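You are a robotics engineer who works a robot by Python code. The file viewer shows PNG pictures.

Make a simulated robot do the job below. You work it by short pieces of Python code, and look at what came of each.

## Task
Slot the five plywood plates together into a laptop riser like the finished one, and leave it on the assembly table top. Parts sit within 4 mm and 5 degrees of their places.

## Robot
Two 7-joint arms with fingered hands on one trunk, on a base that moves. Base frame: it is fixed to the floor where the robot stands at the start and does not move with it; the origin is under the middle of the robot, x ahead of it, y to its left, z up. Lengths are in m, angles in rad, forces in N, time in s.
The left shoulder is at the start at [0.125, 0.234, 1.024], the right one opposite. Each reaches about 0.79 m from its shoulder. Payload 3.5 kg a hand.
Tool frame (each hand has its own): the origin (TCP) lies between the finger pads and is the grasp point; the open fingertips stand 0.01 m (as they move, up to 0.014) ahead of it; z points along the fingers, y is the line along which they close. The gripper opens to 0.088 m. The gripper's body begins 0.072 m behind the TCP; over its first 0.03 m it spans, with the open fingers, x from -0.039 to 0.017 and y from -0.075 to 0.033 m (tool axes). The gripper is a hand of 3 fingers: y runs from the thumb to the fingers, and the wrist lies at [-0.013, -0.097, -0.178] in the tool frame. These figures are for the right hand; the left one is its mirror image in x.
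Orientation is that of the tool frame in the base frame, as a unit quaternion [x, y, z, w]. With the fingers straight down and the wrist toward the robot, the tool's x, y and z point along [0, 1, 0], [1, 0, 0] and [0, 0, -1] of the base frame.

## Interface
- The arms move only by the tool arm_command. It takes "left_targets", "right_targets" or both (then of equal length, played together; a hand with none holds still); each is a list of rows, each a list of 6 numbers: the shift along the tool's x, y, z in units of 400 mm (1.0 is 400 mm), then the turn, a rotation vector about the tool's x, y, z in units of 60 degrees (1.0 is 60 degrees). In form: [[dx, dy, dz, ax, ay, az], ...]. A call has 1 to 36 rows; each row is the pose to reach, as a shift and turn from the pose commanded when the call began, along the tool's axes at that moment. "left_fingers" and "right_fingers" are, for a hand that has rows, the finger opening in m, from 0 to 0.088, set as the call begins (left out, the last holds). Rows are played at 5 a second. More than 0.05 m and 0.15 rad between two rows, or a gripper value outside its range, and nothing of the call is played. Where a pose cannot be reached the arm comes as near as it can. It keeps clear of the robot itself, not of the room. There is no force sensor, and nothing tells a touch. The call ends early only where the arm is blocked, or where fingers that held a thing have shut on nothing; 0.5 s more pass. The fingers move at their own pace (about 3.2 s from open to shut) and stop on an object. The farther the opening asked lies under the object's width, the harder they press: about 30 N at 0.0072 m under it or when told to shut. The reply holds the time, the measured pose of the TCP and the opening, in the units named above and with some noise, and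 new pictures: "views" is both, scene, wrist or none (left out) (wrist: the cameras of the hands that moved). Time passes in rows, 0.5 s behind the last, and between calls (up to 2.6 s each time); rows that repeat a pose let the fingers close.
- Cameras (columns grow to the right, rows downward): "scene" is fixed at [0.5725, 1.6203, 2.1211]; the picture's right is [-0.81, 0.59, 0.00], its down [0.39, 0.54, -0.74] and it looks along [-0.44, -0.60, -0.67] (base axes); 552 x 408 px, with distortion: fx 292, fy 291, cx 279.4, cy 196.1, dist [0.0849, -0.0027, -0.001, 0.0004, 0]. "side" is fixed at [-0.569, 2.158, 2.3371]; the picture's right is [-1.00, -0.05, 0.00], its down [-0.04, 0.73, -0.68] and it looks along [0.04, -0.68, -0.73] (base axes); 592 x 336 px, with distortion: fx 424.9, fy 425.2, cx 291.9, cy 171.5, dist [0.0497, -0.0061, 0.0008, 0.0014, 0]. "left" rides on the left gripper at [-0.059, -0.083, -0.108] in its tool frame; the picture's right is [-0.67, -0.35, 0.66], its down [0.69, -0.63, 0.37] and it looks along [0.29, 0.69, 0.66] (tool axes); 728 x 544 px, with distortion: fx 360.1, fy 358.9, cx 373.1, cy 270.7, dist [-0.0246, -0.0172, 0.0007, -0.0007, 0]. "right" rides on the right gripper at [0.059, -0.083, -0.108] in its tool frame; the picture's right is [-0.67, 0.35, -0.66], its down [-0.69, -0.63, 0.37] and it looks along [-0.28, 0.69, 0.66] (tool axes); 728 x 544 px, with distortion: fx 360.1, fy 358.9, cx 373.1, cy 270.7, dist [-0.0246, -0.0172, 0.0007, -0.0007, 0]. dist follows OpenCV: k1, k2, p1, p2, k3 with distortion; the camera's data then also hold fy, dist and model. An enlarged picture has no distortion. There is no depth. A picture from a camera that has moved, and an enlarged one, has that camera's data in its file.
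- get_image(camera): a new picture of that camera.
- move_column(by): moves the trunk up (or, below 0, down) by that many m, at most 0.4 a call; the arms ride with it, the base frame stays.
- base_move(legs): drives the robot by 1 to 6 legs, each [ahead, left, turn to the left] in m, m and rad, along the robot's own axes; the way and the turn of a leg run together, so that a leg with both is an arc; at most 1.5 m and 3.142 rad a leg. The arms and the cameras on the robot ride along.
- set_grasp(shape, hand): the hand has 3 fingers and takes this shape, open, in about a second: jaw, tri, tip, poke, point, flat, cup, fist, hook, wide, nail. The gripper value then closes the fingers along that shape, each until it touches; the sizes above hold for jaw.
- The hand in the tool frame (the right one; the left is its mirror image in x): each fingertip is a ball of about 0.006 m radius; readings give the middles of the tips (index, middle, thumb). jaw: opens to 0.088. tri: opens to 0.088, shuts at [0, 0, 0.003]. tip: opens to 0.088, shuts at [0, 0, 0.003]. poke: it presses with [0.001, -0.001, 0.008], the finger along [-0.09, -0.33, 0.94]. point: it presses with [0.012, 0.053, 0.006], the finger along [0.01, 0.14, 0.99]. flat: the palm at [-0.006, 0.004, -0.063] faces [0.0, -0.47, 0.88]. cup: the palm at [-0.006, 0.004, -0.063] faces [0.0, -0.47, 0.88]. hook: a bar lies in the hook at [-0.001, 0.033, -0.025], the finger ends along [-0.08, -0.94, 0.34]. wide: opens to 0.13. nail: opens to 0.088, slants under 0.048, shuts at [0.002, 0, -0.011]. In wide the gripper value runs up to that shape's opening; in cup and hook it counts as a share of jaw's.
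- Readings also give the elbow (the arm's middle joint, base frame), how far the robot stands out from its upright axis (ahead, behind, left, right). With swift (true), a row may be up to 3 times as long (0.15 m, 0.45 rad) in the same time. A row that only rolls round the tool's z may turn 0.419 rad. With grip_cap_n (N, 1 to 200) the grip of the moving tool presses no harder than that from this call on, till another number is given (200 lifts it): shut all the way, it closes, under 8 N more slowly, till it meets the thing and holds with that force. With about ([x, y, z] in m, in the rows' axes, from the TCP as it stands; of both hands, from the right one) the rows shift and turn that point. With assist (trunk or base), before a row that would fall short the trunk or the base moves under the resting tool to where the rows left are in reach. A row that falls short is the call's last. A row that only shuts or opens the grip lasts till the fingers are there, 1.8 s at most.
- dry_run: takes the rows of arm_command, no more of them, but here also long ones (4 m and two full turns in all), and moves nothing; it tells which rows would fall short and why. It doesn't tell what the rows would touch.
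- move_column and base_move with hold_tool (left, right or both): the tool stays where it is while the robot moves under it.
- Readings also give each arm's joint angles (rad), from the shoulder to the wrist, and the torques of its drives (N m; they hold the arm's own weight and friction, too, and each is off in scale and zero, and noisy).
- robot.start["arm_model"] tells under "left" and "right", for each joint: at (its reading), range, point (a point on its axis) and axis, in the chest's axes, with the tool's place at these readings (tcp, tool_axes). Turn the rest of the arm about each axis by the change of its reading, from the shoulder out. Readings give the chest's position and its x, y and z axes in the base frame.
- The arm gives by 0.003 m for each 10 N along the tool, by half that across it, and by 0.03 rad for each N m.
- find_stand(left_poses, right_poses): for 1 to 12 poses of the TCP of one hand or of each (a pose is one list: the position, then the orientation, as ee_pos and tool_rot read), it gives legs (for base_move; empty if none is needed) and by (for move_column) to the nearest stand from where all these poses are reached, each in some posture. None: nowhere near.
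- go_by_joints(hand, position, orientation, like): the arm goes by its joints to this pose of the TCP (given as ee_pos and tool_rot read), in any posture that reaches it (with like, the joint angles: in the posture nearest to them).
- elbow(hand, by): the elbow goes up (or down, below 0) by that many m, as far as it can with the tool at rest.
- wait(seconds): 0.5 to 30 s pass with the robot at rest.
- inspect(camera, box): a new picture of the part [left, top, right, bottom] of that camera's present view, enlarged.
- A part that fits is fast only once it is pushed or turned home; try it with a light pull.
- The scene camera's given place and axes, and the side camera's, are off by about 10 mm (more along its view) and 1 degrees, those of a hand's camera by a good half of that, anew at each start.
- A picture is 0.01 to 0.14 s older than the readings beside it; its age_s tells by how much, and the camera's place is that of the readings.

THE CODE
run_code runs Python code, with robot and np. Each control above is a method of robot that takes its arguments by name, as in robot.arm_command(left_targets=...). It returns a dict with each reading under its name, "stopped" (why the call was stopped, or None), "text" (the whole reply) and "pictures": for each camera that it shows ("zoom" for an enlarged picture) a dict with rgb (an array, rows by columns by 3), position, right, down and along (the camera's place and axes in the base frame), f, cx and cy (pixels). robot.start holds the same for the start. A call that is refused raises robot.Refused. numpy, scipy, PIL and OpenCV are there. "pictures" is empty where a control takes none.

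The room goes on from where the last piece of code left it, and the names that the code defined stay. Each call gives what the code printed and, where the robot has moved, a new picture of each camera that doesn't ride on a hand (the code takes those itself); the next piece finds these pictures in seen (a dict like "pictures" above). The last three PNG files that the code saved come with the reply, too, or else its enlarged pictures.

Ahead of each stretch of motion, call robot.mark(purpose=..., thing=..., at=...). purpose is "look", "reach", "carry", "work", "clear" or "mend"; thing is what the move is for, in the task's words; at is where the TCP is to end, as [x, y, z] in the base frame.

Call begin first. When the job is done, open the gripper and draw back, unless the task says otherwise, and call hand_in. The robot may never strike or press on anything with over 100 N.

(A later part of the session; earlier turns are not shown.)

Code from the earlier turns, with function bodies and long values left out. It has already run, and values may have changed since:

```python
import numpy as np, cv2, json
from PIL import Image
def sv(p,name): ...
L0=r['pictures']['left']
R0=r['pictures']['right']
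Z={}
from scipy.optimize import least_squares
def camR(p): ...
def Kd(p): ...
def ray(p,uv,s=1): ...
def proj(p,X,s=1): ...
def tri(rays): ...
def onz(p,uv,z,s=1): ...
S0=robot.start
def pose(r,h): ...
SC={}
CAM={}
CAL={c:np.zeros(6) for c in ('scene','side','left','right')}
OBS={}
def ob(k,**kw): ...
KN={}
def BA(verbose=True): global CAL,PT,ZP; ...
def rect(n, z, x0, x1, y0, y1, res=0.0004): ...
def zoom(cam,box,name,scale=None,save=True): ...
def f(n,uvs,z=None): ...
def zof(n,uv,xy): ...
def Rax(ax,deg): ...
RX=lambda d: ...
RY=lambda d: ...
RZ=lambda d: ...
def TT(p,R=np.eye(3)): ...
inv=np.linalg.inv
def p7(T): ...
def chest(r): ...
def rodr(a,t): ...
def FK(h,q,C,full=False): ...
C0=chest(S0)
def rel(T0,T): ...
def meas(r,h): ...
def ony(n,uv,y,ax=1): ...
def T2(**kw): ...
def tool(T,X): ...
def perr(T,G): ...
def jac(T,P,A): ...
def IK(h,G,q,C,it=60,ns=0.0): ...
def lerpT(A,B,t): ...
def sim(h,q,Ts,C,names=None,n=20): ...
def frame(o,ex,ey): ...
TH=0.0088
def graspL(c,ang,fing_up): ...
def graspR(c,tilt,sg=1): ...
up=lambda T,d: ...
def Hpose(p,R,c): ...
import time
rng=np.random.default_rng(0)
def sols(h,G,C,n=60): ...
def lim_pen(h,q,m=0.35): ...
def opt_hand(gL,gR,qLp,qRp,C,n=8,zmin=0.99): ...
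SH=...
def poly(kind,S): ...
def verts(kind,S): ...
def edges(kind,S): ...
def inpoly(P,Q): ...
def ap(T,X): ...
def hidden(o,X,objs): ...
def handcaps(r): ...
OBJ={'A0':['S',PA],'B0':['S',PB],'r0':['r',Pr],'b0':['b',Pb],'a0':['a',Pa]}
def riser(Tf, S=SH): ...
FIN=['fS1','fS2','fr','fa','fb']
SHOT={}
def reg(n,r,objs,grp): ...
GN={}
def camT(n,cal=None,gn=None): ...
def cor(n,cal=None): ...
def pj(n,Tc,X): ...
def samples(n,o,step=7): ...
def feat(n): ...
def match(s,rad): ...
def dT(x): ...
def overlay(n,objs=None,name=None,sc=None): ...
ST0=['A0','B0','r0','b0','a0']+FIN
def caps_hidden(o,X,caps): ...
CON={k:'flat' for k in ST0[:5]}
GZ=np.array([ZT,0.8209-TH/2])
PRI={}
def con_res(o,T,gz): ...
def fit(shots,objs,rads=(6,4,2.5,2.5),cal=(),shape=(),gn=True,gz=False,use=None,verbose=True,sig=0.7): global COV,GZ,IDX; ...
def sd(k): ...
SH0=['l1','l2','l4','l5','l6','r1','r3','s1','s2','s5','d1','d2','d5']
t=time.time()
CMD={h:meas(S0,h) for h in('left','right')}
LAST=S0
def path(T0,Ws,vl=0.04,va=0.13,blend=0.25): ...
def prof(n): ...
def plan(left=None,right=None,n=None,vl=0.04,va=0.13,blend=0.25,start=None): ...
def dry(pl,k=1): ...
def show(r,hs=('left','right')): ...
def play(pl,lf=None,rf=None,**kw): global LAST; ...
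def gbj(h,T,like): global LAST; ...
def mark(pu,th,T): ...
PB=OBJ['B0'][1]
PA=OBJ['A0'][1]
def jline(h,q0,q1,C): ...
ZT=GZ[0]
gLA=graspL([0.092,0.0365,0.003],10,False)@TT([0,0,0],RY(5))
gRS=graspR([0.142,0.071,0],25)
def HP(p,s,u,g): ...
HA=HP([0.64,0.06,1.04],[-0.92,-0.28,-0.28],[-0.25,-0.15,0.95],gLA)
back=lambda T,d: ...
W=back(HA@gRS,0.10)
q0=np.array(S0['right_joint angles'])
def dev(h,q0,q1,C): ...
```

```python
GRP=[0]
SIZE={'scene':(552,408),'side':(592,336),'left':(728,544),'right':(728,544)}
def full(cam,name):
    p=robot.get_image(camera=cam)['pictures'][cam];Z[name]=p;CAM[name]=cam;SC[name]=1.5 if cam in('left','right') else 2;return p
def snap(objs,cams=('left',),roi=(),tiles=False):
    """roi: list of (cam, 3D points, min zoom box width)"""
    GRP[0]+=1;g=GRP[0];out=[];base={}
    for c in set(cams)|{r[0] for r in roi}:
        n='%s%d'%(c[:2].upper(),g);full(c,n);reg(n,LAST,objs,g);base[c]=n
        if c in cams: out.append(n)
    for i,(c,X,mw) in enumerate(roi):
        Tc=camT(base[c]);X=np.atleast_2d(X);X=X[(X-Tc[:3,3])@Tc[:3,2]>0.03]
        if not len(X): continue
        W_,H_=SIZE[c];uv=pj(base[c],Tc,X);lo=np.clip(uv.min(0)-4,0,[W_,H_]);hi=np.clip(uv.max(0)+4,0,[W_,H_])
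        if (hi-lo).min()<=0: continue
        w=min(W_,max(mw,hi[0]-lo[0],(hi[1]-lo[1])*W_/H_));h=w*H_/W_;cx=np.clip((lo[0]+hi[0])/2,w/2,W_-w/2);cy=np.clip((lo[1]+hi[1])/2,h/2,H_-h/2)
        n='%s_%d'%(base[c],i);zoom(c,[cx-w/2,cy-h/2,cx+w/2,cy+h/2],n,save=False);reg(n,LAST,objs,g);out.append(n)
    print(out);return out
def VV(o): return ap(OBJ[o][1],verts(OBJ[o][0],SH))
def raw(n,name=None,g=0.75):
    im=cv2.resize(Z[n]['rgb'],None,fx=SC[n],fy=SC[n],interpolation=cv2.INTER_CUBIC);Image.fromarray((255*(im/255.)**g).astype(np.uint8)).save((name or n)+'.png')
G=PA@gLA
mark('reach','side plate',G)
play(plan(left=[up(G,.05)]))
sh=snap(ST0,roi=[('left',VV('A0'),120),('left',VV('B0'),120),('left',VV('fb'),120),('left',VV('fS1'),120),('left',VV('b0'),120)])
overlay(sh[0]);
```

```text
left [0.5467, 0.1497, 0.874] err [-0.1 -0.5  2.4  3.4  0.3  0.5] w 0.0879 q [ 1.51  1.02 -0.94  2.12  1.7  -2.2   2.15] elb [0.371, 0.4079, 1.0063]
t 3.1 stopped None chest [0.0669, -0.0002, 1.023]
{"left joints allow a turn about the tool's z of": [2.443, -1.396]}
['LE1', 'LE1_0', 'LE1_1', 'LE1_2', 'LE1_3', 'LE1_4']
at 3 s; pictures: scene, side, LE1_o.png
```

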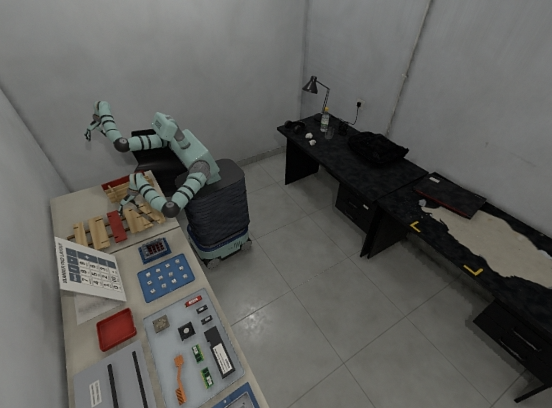

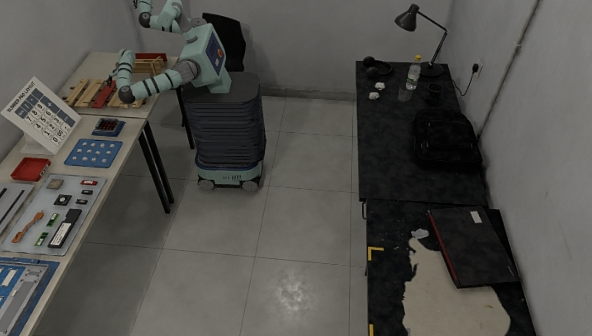

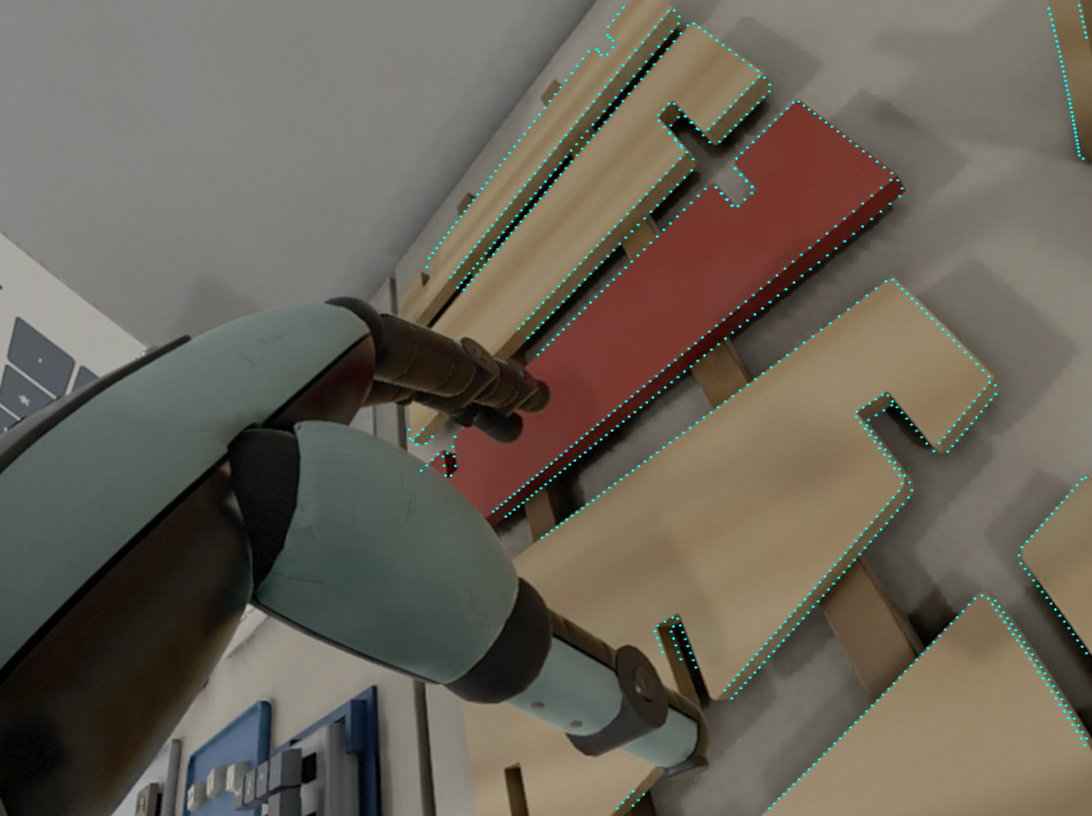

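```python
ALLS=SH0+sh
fit(ALLS,ST0,cal=list(CAL),shape=[k for k in SH if k!='ch'],gz=True)
def rep():
    print({k:round(v*1000,2) for k,v in SH.items()},GZ,sd('z'))
    for c in CAL:
        if ('c',c) in IDX: print(c,CAL[c],sd(('c',c)))
rep();print(GN)
MT={'left':inv(meas(S0,'left'))@TT(L0['position'],camR(L0)),'right':inv(meas(S0,'right'))@TT(R0['position'],camR(R0))}
print(MT)
Tn=TT(Z['LE1']['position'],camR(Z['LE1']))@inv(MT['left']);print(perr(CMD['left'],Tn)*1000)
r=robot.get_image(camera='left');print(r.keys(),r['text'])
print(robot.dry_run(left_targets=[[0]*6])['text'],ap(meas(LAST,'left'),LAST['left_fingertips']),ap(CMD['left'],LAST['left_fingertips']))
```

```text
l1:947/0.13 l2:814/0.25 l4:402/0.22 l5:387/0.34 l6:518/0.20 r1:244/0.18 r3:503/0.32 s1:540/0.14 s2:535/0.14 s5:187/0.09 d1:559/0.09 d2:333/0.14 d5:323/0.09 LE1:630/0.25 LE1_0:608/0.14 LE1_1:569/0.19 LE1_2:116/0.53 LE1_3:160/0.45 LE1_4:658/0.24
{'t': 8.67, 'w': 9.48, 'ch': 1.4, 'L': 220.0, 'h0': 39.88, 'h1': 119.95, 's1': 24.89, 's2': 109.98, 's3': 195.08, 'b1': 27.87, 'b2': 51.95, 'b3': 71.94, 'CL': 260.07, 'sp': 95.08, 'Hr': 57.86, 'dr': 20.29, 'Ha': 46.12, 'da': 22.21, 'Hb': 70.9, 'db': 36.22} [0.8006 0.8172] [0.0007 0.0006]
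scene [ 0.0095  0.0027 -0.0154 -0.0072  0.0093 -0.0165] [0.002  0.0017 0.0026 0.0009 0.0011 0.0008]
side [ 0.0041  0.0024 -0.0087  0.0004 -0.0042  0.0069] [0.0026 0.0018 0.0031 0.0006 0.0008 0.0009]
left [-0.0038 -0.0047  0.0088 -0.0087 -0.0026 -0.0002] [0.0006 0.0005 0.0005 0.0011 0.0009 0.001 ]
right [-0.0045  0.0008  0.0028  0.0037 -0.0046 -0.0021] [0.0007 0.0008 0.0011 0.0023 0.0021 0.0019]
{(0, 'left'): array([-0.    , -0.0001,  0.    , -0.0002, -0.0003,  0.0002]), (0, 'right'): array([-0.0001, -0.0001,  0.    ,  0.0002, -0.0002,  0.    ]), (1, 'left'): array([ 0.    , -0.    , -0.    ,  0.0002,  0.0002, -0.0002])}
{'left': array([[-0.6686,  0.6874,  0.2837, -0.06  ],
       [-0.3503, -0.6276,  0.6953, -0.0835],
       [ 0.6559,  0.3655,  0.6604, -0.1065],
       [ 0.    ,  0.    ,  0.    ,  1.    ]]), 'right': array([[-0.67  , -0.6856, -0.2847,  0.0594],
       [ 0.3478, -0.6286,  0.6956, -0.0852],
       [-0.6559,  0.367 ,  0.6596, -0.1083],
       [ 0.    ,  0.    ,  0.    ,  1.    ]])}
[-0.8339 -0.1368  1.506   1.3798  1.5368  0.5653]
dict_keys(['stopped', 'text', 'taken', 'pictures']) taken
every row is in reach
left fingertips at the last pose, as now bent (base frame): [[0.595, 0.151, 0.871], [0.595, 0.165, 0.871], [0.496, 0.144, 0.872]] [[0.5958 0.1513 0.8721]
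 [0.5954 0.1651 0.8715]
 [0.4975 0.1435 0.873 ]] [[0.5959 0.1517 0.8697]
 [0.5955 0.1655 0.8691]
 [0.4976 0.144  0.8706]]
at 3 s; pictures: scene, side
```

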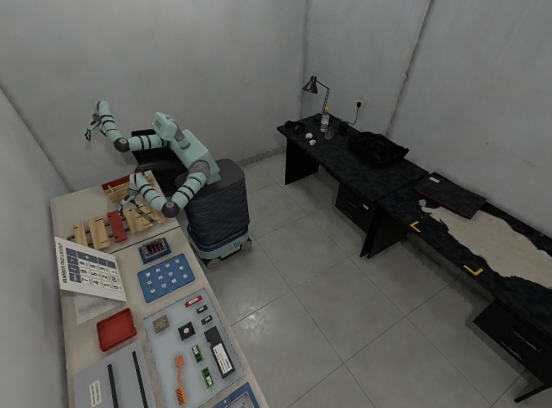

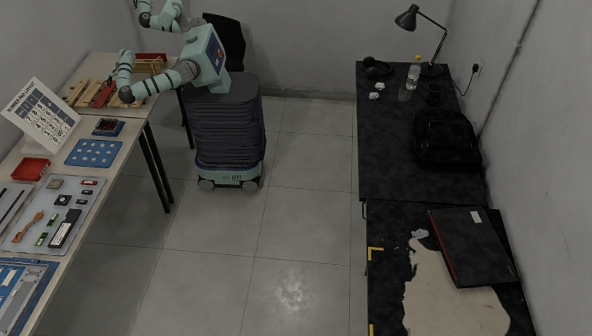

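```python
Mr=np.array([[-0.6693,-0.6865,-0.2842],[0.349,-0.6281,0.6955],[-0.6559,0.3663,0.66]]);U,_,Vt=np.linalg.svd(Mr);Mr=U@Vt
MT={'right':TT([0.059,-0.083,-0.108],Mr),'left':TT([-0.059,-0.083,-0.108],np.diag([-1,1,1])@Mr@np.diag([-1,1,1]))}
def tcp(h):
    p=robot.get_image(camera=h)['pictures'][h];return TT(p['position'],camR(p))@inv(MT[h])
def sync(*hs):
    for h in hs:
        T=tcp(h);print('sync',h,(perr(CMD[h],T)*1000).round(1));CMD[h]=T
sync('left','right')
W1=TT([0.01,-0.12,0.01])@W
mark('reach','side plate',W1)
try: gbj('right',W1,[2.1,1.15,-1.0,1.9,2.2,-1.4,-0.6])
except robot.Refused as e: print('refused',e)
```

```text
sync left [-1.2 -1.1 -0.1  1.7  2.5 -0.5]
sync right [-0.8 -1.4  0.2 -0.4 -1.9  1.5]
right [0.5355, -0.1062, 1.1442] err [ 0.1  1.1  0.4  3.4  0.6 -3.1] w 0.0876 q [ 1.94  1.31 -0.83  1.76  2.49 -1.33 -0.66] elb [0.324, -0.4396, 1.1281]
t 9.4 stopped None chest [0.0665, -0.0005, 1.0237]
{}
at 9 s; pictures: scene, side
```

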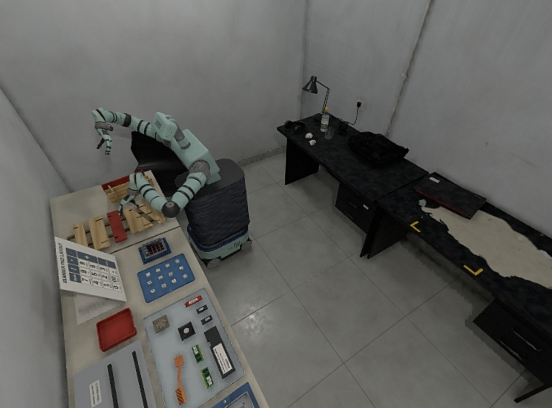

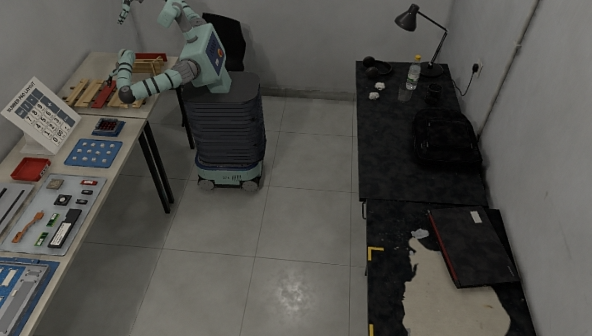

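```python
sync('left','right')
sh=snap(ST0,cams=('right',),roi=[('right',np.r_[VV('A0'),VV('B0')],120),('right',np.r_[VV('a0'),VV('r0')],120),('right',VV('fb'),120),('scene',np.r_[VV('fb'),VV('fr'),VV('fS2')],90),('side',np.r_[VV('fb'),VV('fr'),VV('fS2')],98)])
overlay(sh[0]);
ALLS+=sh
fit(ALLS,ST0,rads=(10,6,4,2.5,2.5),cal=list(CAL),shape=[k for k in SH if k!='ch'],gz=True);rep();print(GN)
overlay(sh[1]);
```

```text
sync left [-0.4  0.1  0.3  0.2  0.3  0.1]
sync right [-0.4 -1.1  0.4  3.7  1.3 -4.2]
['RI2', 'RI2_0', 'RI2_1', 'RI2_2', 'SC2_3', 'SI2_4']
l1:949/0.14 l2:814/0.24 l4:401/0.24 l5:387/0.35 l6:519/0.24 r1:244/0.23 r3:505/0.33 s1:542/0.15 s2:539/0.16 s5:187/0.11 d1:560/0.10 d2:331/0.13 d5:323/0.10 LE1:627/0.25 LE1_0:609/0.13 LE1_1:572/0.18 LE1_2:129/0.41 LE1_3:173/0.35 LE1_4:660/0.23 RI2:572/0.36 RI2_0:707/0.21 RI2_1:805/0.17 RI2_2:863/0.22 SC2_3:296/0.19 SI2_4:275/0.12
{'t': 8.72, 'w': 9.47, 'ch': 1.4, 'L': 220.02, 'h0': 39.87, 'h1': 119.95, 's1': 24.9, 's2': 109.98, 's3': 195.08, 'b1': 27.87, 'b2': 51.96, 'b3': 71.95, 'CL': 260.07, 'sp': 95.06, 'Hr': 57.81, 'dr': 20.28, 'Ha': 46.03, 'da': 22.12, 'Hb': 70.87, 'db': 36.21} [0.8006 0.817 ] [0.0005 0.0005]
scene [ 0.0096  0.0038 -0.0151 -0.0065  0.0092 -0.0165] [0.0018 0.0015 0.0024 0.0007 0.001  0.0007]
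side [ 0.0045  0.0023 -0.0089  0.0004 -0.0042  0.0066] [0.0024 0.0017 0.0028 0.0006 0.0007 0.0008]
left [-0.0036 -0.0047  0.0088 -0.0091 -0.0026 -0.0005] [0.0004 0.0004 0.0005 0.001  0.0009 0.0009]
right [-0.0044  0.0015  0.0024  0.0028 -0.0051  0.0006] [0.0005 0.0004 0.0005 0.0012 0.001  0.0009]
{(0, 'left'): array([ 0.    , -0.0001,  0.    , -0.0001, -0.0002,  0.0002]), (0, 'right'): array([-0.0001, -0.    , -0.    ,  0.0007, -0.    , -0.0007]), (1, 'left'): array([ 0.    , -0.    ,  0.    ,  0.0002,  0.0002, -0.0003]), (2, 'right'): array([ 0.    ,  0.0001,  0.    , -0.0008, -0.0002,  0.0007])}
at 9 s; pictures: RI2_o.png, RI2_0_o.png
```

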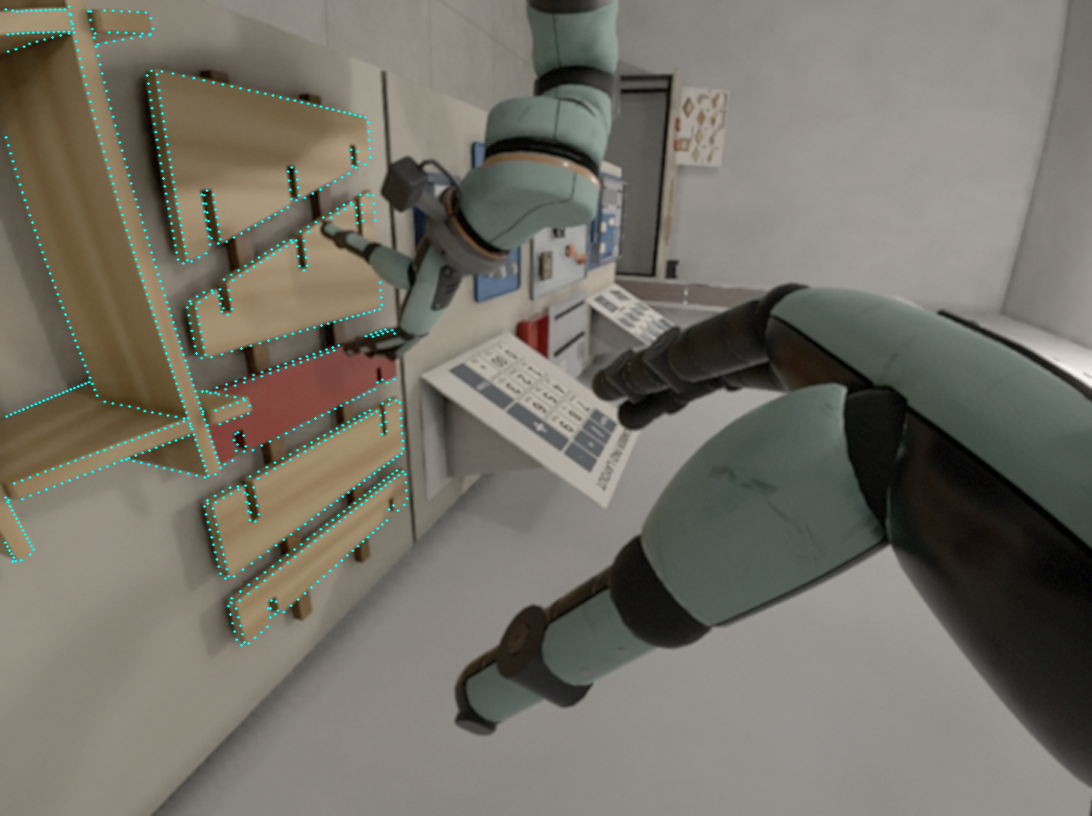

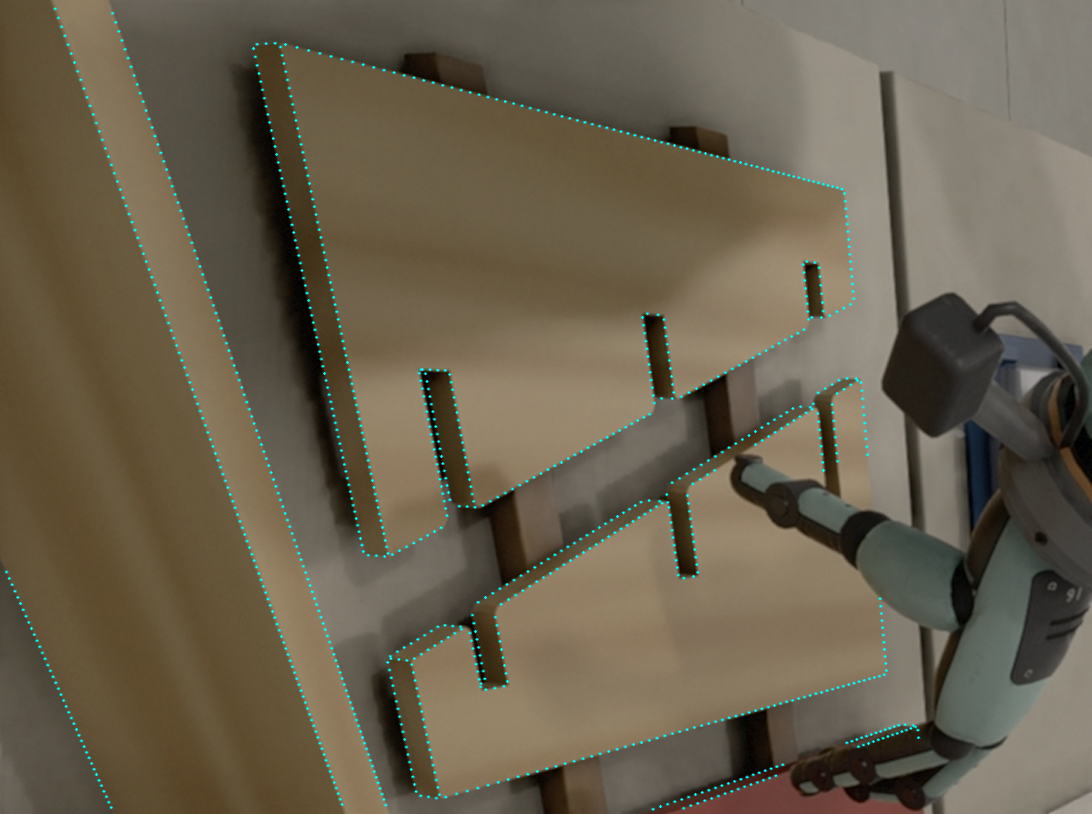

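```python
_hc=handcaps
def handcaps(r):
    caps=_hc(r)
    for h in('left','right'):
        T=meas(r,h)@MT[h];caps.append((ap(T,[0,0,-0.012]),ap(T,[0,0,-0.02]),.03))
    return caps
ZT=GZ[0];PA=OBJ['A0'][1]
gLA=graspL([0.092,0.0358,0.0035],10,False)@TT([0,0,0],RY(5));G=PA@gLA
mark('reach','side plate',G)
play(plan(left=[G],vl=0.02))
r=play({'left':[G]},lf=0.06,grip_cap_n=20);print(r['left_fingertips'],ap(inv(PA)@tcp('left'),r['left_fingertips']))
X=ap(G,[[.04,.06,0],[-.04,-.06,0],[.04,-.06,-.03],[-.04,.06,-.03]])
sh=snap(ST0,roi=[('right',X,120)]);overlay(sh[0]);overlay(sh[1]);
```

```text
left [0.5483, 0.1484, 0.8214] err [ 0.4 -0.2  0.9  0.7 -2.6 -1.8] w 0.0879 q [ 1.38  0.98 -0.97  2.1   1.5  -2.12  2.1 ] elb [0.3632, 0.4078, 0.9671]
t 10.5 stopped None chest [0.0666, -0.0004, 1.0237]
{"left joints allow a turn about the tool's z of": [2.618, -0.524]}
left [0.5486, 0.1484, 0.8215] err [ 0.7 -0.2  1.  -0.8 -1.3 -1.7] w 0.068 q [ 1.38  0.98 -0.97  2.1   1.5  -2.12  2.1 ] elb [0.3632, 0.4078, 0.9671]
t 11.8 stopped None chest [0.0668, -0.0004, 1.0237]
{"left joints allow a turn about the tool's z of": [2.618, -0.524]}
[[-0.0053, 0.0378, 0.0031], [0.0097, 0.0412, 0.0025], [-0.0005, -0.0397, 0.0028]] [[ 0.0952 -0.0035  0.0002]
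 [ 0.1105 -0.0043  0.0021]
 [ 0.0864  0.0736  0.0008]]
['LE3', 'RI3_0']
at 12 s; pictures: scene, side, LE3_o.png, RI3_0_o.png
```

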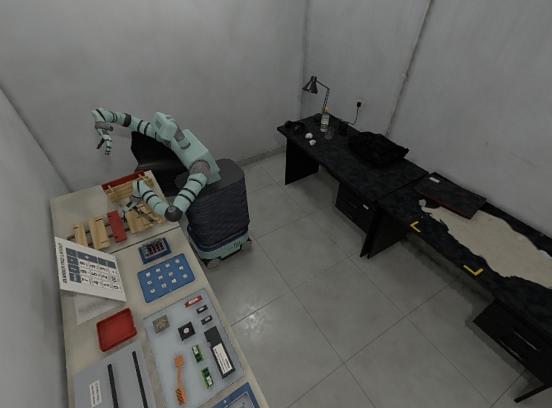

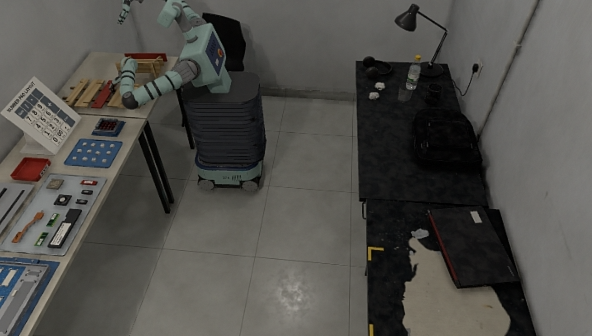

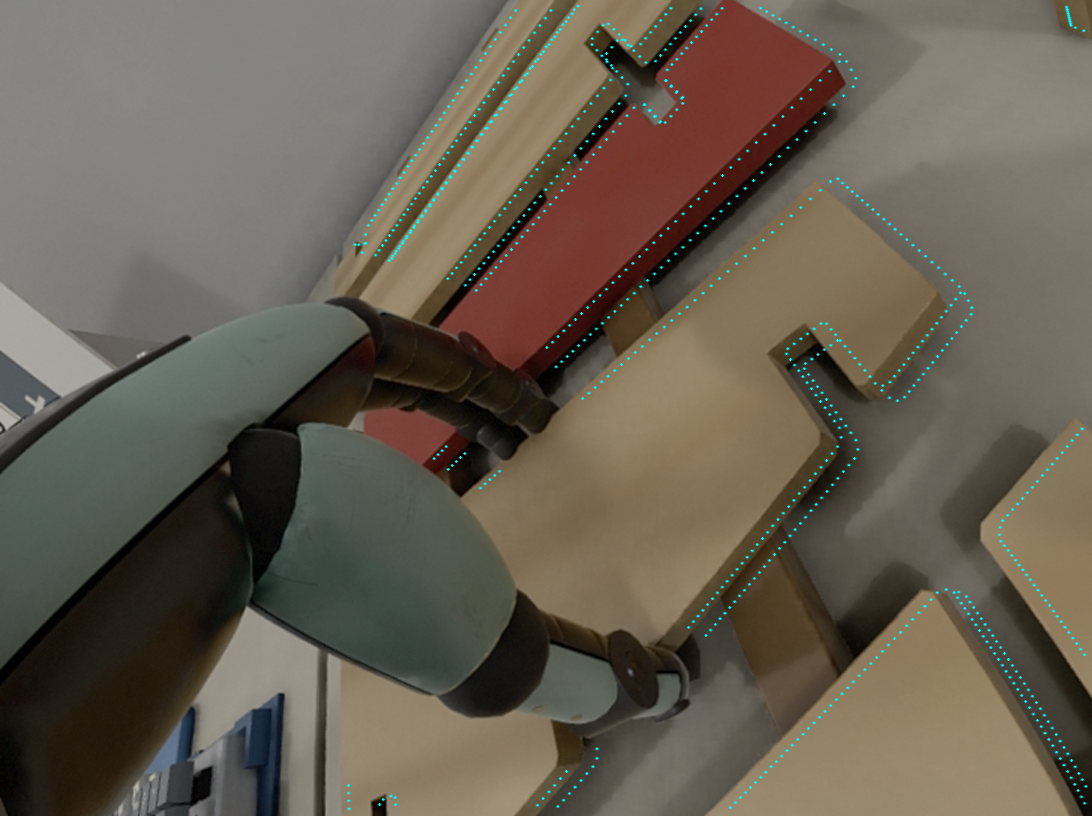

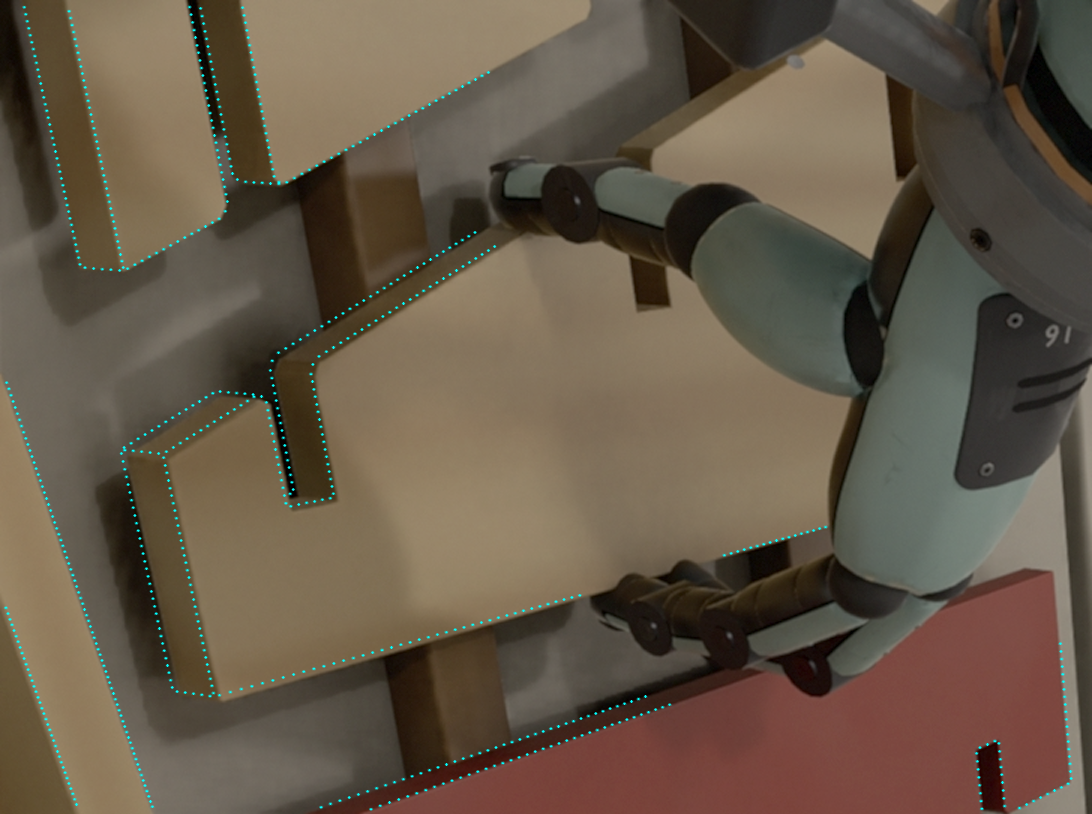

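```python
import inspect as _i
GSIG={}
src='''def camfit(shots,use,rads=(20,12,6,3,3)):
    g=SHOT[shots[0]]['grp'];GN.setdefault(g,np.zeros(6))
    for rad in rads:
        Ms=[match(s,rad) for s in (samples(n,o) for n in shots for o in use) if s is not None]
        def res(x):
            out=[]
            for m in Ms:
                if not len(m['m']): continue
                V=VV(m['o']);X=V[m['I']]*(1-m['t'])+V[m['J']]*m['t'];out.append(((pj(m['n'],camT(m['n'],gn={g:x}),X)-m['m'])*m['N']).sum(1))
            return np.r_[np.concatenate(out),x/0.01]
        s=least_squares(res,GN[g],loss='cauchy',f_scale=rad*.25,x_scale=1e-3);GN[g]=s.x
    print(g,(GN[g]*1000).round(1),'world',(camT(shots[0])[:3,:3]@GN[g].reshape(2,3).T*1000).T.round(1).ravel(),np.median(np.abs(s.fun)).round(2),len(s.fun))
'''
exec(src)
camfit(['LE3'],['B0','r0','b0','a0','fS1'])
for i in range(3):
    p=robot.get_image(camera='left')['pictures']['left'];print(p['position'],p['along'],p['age_s'],np.abs(p['rgb'].astype(int)-Z['LE3']['rgb']).mean())
print(Z['LE3']['position'],tcp('left')[:3,3],CMD['left'][:3,3])
overlay('LE3');
```

```text
(3, 'left') [ 2.6 -0.1 -0.6  0.8 -0.1 -0.7] world [-1.  -2.  -1.4 -0.6 -0.8 -0.1] 0.19 435
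[0.4753 0.0722 0.9232] [ 0.648   0.4241 -0.6327] 0.063 2.9896658182503772
[0.4753 0.0722 0.9232] [ 0.648   0.4241 -0.6327] 0.063 1.7894833414134885
[0.4753 0.0722 0.9232] [ 0.648   0.4241 -0.6327] 0.063 2.4753075509049776
[0.4753 0.0722 0.9232] [0.5492 0.1501 0.8207] [0.5479 0.1486 0.8205]
at 12 s; pictures: LE3_o.png
```

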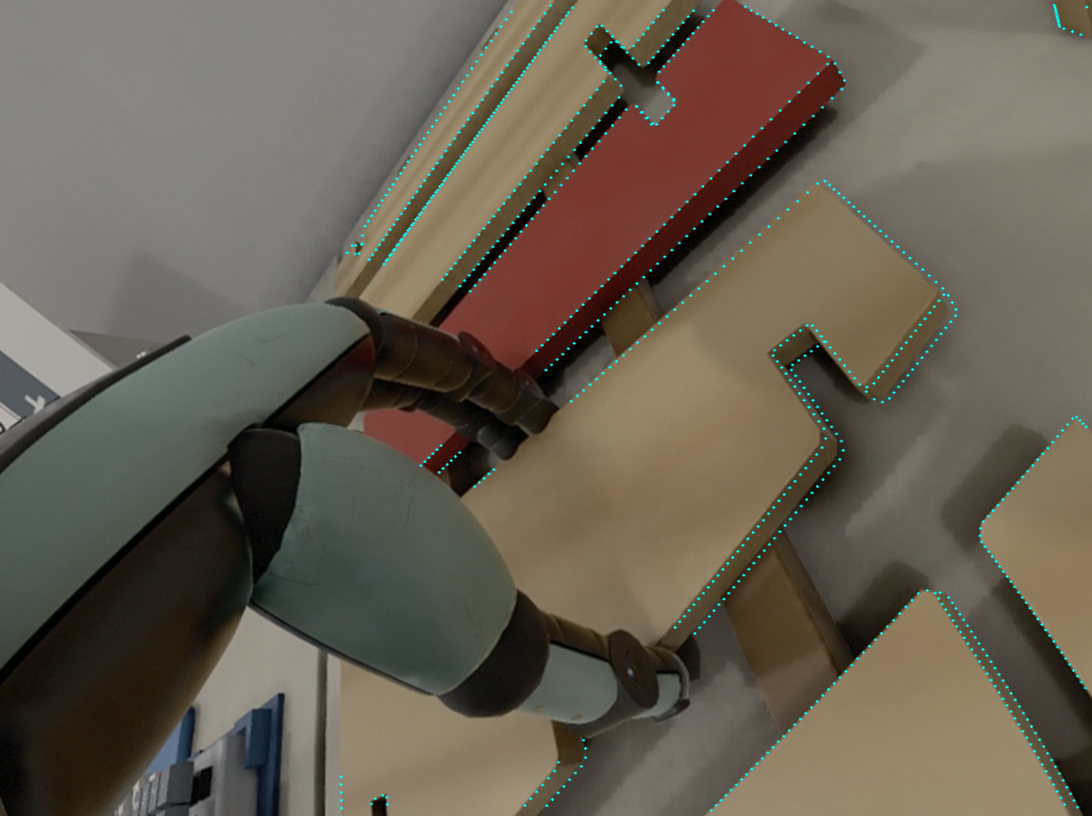

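```python
fit.__code__=fit.__code__.replace(co_consts=tuple(1.1e-3 if (isinstance(c,float) and c==3e-4) else c for c in fit.__code__.co_consts))
for n in sh: SHOT[n]['objs']=[o for o in ST0 if o!='A0']+['A1']
OBJ['A1']=['S',OBJ['A0'][1].copy()];ALLS+=sh
fit(ALLS,ST0+['A1'],cal=list(CAL),gz=True);rep();print({k:(v*1000).round(1) for k,v in GN.items()})
print(perr(OBJ['A0'][1],OBJ['A1'][1])*1000)
def vtcp(n): return camT(n)@inv(MT[CAM[n]]@dT(CAL[CAM[n]]))
print(perr(CMD['left'],vtcp('LE3'))*1000,perr(CMD['right'],vtcp('RI3_0'))*1000)
HA=HP([0.64,0.06,1.04],[-0.92,-0.28,-0.28],[-0.25,-0.15,0.95],gLA)
pl=plan(left=[up(G,.13),HA@gLA]);dry(pl)
def clear_pl(Ts,g,kind,others):
    V=verts(kind,SH);V=np.concatenate([V*(1-t)+np.roll(V,1,0)*t for t in np.linspace(0,.9,10)])
    from scipy.spatial import cKDTree
    O=np.concatenate([np.concatenate([VV(o)*(1-t)+np.roll(VV(o),1,0)*t for t in np.linspace(0,.96,25)]) for o in others]);tr=cKDTree(O)
    print('clear',[int(1000*tr.query(ap(T@inv(g),V))[0].min()) for T in Ts]);print('minz',[int(1000*(ap(T@inv(g),V)[:,2].min()-ZT)) for T in Ts],'maxx',max(ap(T@inv(g),V)[:,0].max() for T in Ts).round(3),'maxy',max(ap(T@inv(g),V)[:,1].max() for T in Ts).round(3))
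clear_pl(pl['left'],gLA,'S',FIN+['B0','r0'])
```

```text
l1:948/0.14 l2:815/0.24 l4:403/0.24 l5:387/0.34 l6:519/0.23 r1:245/0.24 r3:503/0.31 s1:542/0.15 s2:538/0.15 s5:187/0.12 d1:563/0.10 d2:330/0.13 d5:323/0.10 LE1:627/0.25 LE1_0:607/0.13 LE1_1:569/0.18 LE1_2:130/0.46 LE1_3:165/0.40 LE1_4:659/0.23 RI2:573/0.36 RI2_0:705/0.21 RI2_1:805/0.17 RI2_2:862/0.22 SC2_3:296/0.21 SI2_4:273/0.12 LE3:588/0.18 RI3_0:450/0.22
{'t': 8.72, 'w': 9.47, 'ch': 1.4, 'L': 220.02, 'h0': 39.87, 'h1': 119.95, 's1': 24.9, 's2': 109.98, 's3': 195.08, 'b1': 27.87, 'b2': 51.96, 'b3': 71.95, 'CL': 260.07, 'sp': 95.06, 'Hr': 57.81, 'dr': 20.28, 'Ha': 46.03, 'da': 22.12, 'Hb': 70.87, 'db': 36.21} [0.8009 0.8173] [0.0005 0.0005]
scene [ 0.0097  0.0038 -0.0156 -0.0066  0.0092 -0.0166] [0.0018 0.0015 0.0015 0.0007 0.001  0.0008]
side [ 0.0048  0.0021 -0.0093  0.0004 -0.0043  0.0065] [0.0025 0.0016 0.0014 0.0005 0.0008 0.0009]
left [-0.0035 -0.0044  0.0086 -0.0092 -0.0027 -0.0006] [0.0006 0.0006 0.0008 0.001  0.0008 0.001 ]
right [-0.0041  0.0011  0.0028  0.0027 -0.0049  0.0006] [0.0006 0.0006 0.0007 0.0012 0.0008 0.0009]
{(0, 'left'): array([-0.6, -0.3,  0.2, -0.2, -0.3,  0.3]), (0, 'right'): array([-0.8, -0.3, -0.4,  0.7,  0.1, -0.7]), (1, 'left'): array([-0.5, -0.2,  0.3,  0.2,  0.2, -0.2]), (2, 'right'): array([ 0.1,  0.5,  0. , -0.5, -0.2,  0.7]), (3, 'left'): array([ 1.9, -0.4, -0.4, -0. ,  0.1, -0.2]), (3, 'right'): array([-0.1, -0.1,  0.5, -0.1, -0. ,  0. ])}
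[ 0.9343  0.9847  0.1506 -0.2481 -1.1488  5.4418]
[ 0.8402 -0.1703 -0.8321 -2.5203 -1.617   0.1511] [ 0.4857  0.5294 -0.4473  0.0493  0.1475  0.1616]
dry 22 every row is in reach
clear [26, 42, 57, 56, 61, 68, 74, 82, 94, 104, 108, 108, 104, 101, 100, 103, 102, 90, 78, 69, 66, 66]
minz [24, 54, 92, 118, 130, 129, 122, 117, 112, 109, 106, 105, 106, 108, 112, 118, 125, 134, 144, 156, 165, 168] maxx 0.736 maxy 0.28
at 12 s; pictures: scene, side
```

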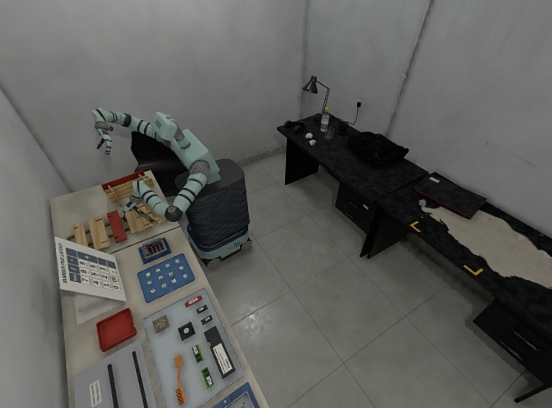

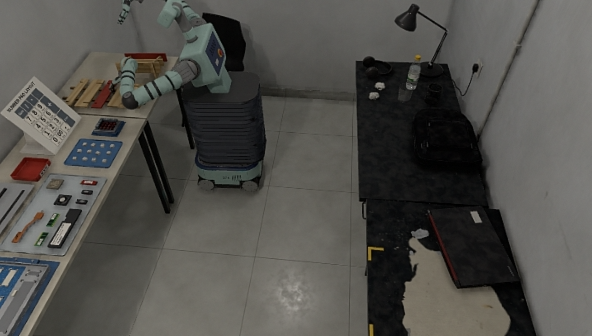

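```python
gL=inv(OBJ['A1'][1])@CMD['left']
mark('carry','side plate',HA@gL)
r=play(plan(left=[up(CMD['left'],.025)],vl=0.015));print(r['left_fingertips'])
STAT=['B0','r0','b0','a0']+FIN
OBJ['A']=['S',CMD['left']@inv(gL)];E=OBJ['A'][1].copy()
sh=snap(STAT+['A'],roi=[('right',VV('A'),120),('scene',VV('A'),90)])
fit(sh,['A'],rads=(20,12,6,3,2.5));print(perr(E,OBJ['A'][1])*1000)
overlay(sh[0]);overlay(sh[1]);
```

```text
left [0.5488, 0.1492, 0.8474] err [ 0.9  0.6  1.9 -0.6 -4.1 -1.9] w 0.0685 q [ 1.44  1.   -0.95  2.11  1.58 -2.15  2.12] elb [0.3678, 0.4071, 0.9841]
t 12.7 stopped None chest [0.0667, -0.0004, 1.0237]
{"left joints allow a turn about the tool's z of": [2.443, -0.698]}
[[-0.0047, 0.0387, 0.0035], [0.0097, 0.0412, 0.0025], [-0.0008, -0.0408, 0.0031]]
['LE4', 'RI4_0', 'SC4_1']
LE4:502/0.21 RI4_0:259/0.42 SC4_1:476/0.21
[  4.4686   1.7879   1.9249 -44.6439  -4.0917  33.0902]
at 13 s; pictures: scene, side, LE4_o.png, RI4_0_o.png
```

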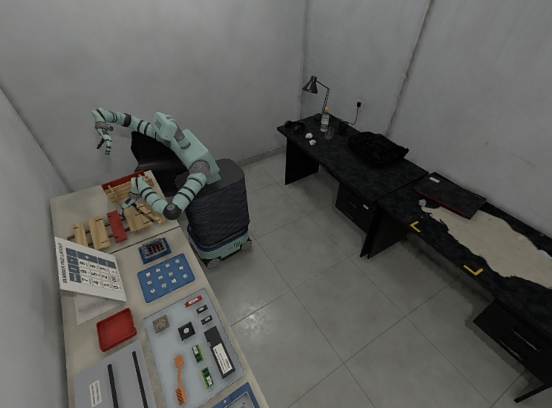

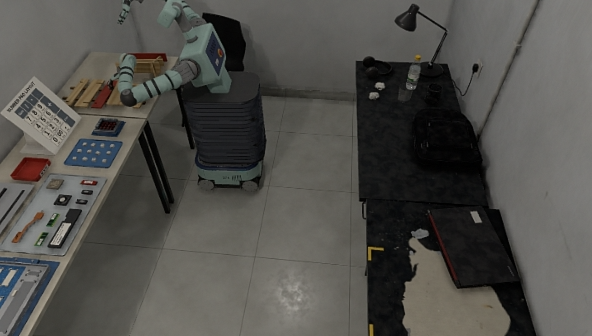

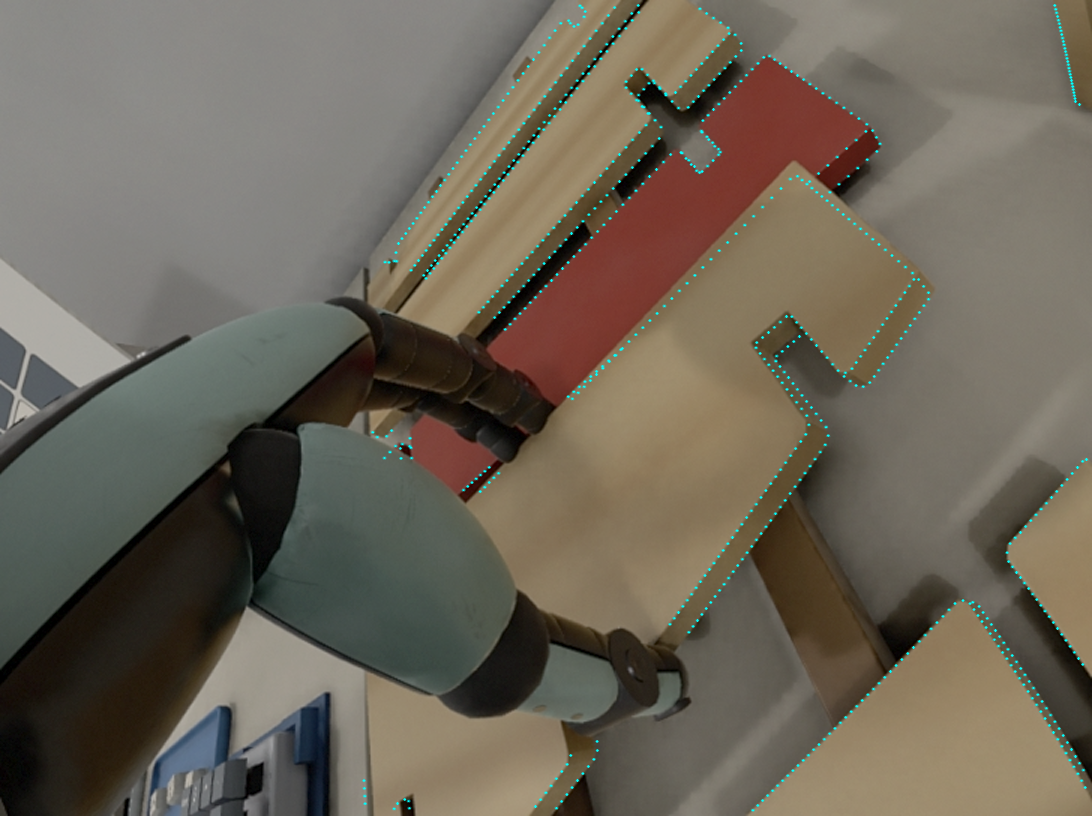

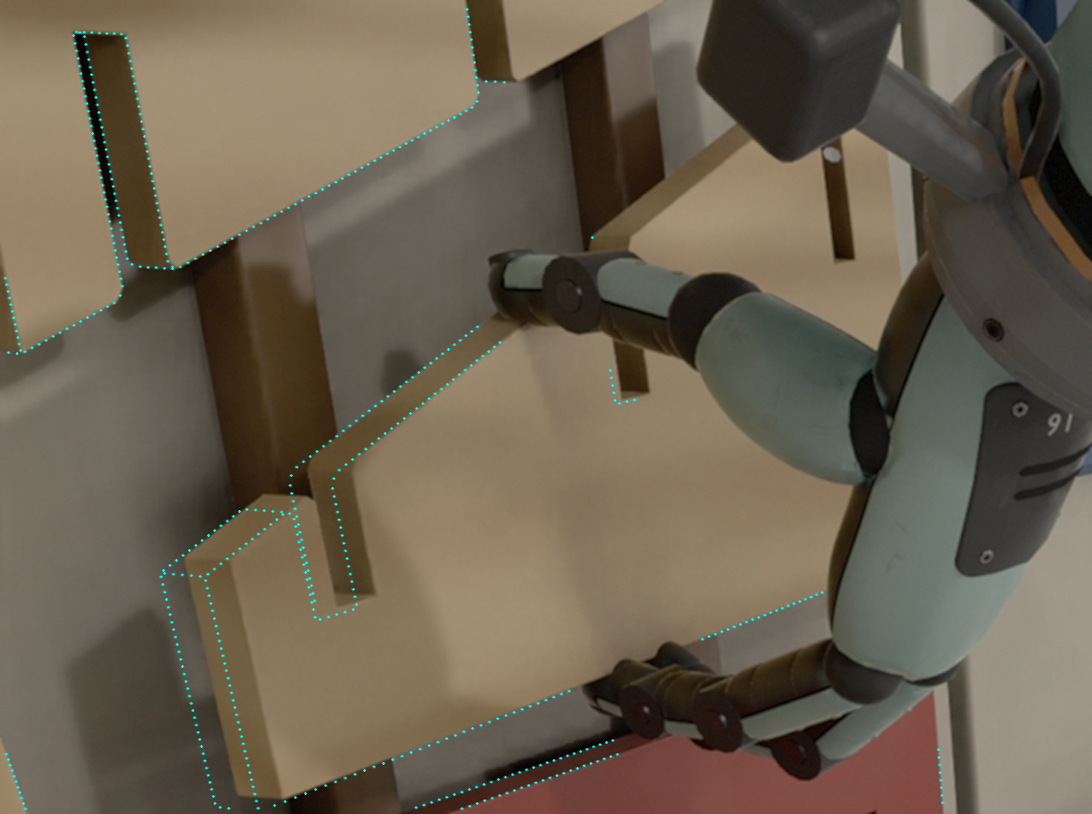

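```python
def score(shots,o,per=False):
    out=[]
    for n in shots:
        s=samples(n,o)
        if s is None: out.append((0,0));continue
        m=match(s,2.5);out.append((int((np.abs(((m['m']-m['uv'])*m['N']).sum(1))<1.0).sum()),len(s['uv'])))
    return out if per else sum(a for a,b in out)/max(1,sum(b for a,b in out))
def track(shots,o,c,N=14,sp=0.002,sr=0.06,good=0.72):
    T0=OBJ[o][1].copy();best=(-1,None)
    for i in range(N):
        OBJ[o][1]=TT(c)@dT(np.r_[rng.normal(0,sp,3),rng.normal(0,sr,3)]*(i>0))@TT(-np.array(c))@T0
        fit(shots,[o],rads=(24,14,8,4,2.5),gn=False,use=[o],verbose=False);s=score(shots,o)
        if s>best[0]: best=(s,OBJ[o][1].copy())
        if s>good: break
    OBJ[o][1]=best[1];fit(shots,[o],rads=(5,3,2.5),verbose=False);print('track',o,i,score(shots,o,True),'sd',(sd(('o',o))*1000).round(1))
t=time.time();track(sh,'A',CMD['left'][:3,3]);print(time.time()-t,perr(E@gL,OBJ['A'][1]@gL)*1000)
print(ap(inv(OBJ['A'][1])@vtcp(sh[0]),LAST['left_fingertips']))
overlay(sh[1]);
```

```text
track A 0 [(162, 162), (181, 184), (89, 97)] sd [0.1 0.1 0.1 2.4 1.2 0.8]
1.5755553245544434 [  0.0709   0.2888   0.1477 -85.965  -15.0428  12.3415]
[[ 0.0926 -0.0033 -0.0021]
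 [ 0.1068 -0.0036  0.0013]
 [ 0.0839  0.0758 -0.0008]]
at 13 s; pictures: RI4_0_o.png
```

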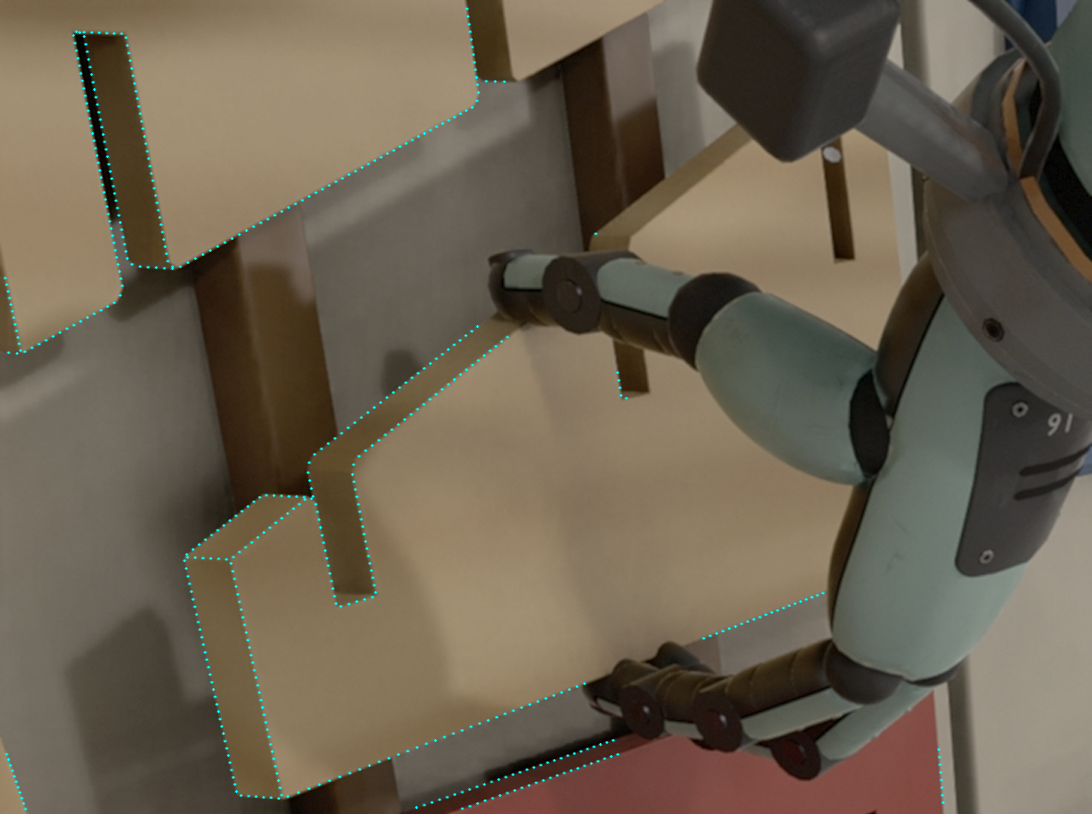

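```python
E2=OBJ['A'][1].copy()
sh=snap(STAT+['A'],roi=[('right',VV('A'),120)])
track(sh,'A',CMD['left'][:3,3]);print(perr(E2@gL,OBJ['A'][1]@gL)*1000,Z[sh[0]]['position'],Z['LE4']['position'])
```

```text
['LE5', 'RI5_0']
track A 13 [(161, 161), (178, 180)] sd [0.1 0.1 0.1 2.6 1.4 1. ]
[-0.0582 -0.0514  0.137   1.0186  0.6432  0.7959] [0.4751 0.0718 0.9481] [0.4751 0.0718 0.9481]
at 13 s; pictures: 102_zoom.png
```

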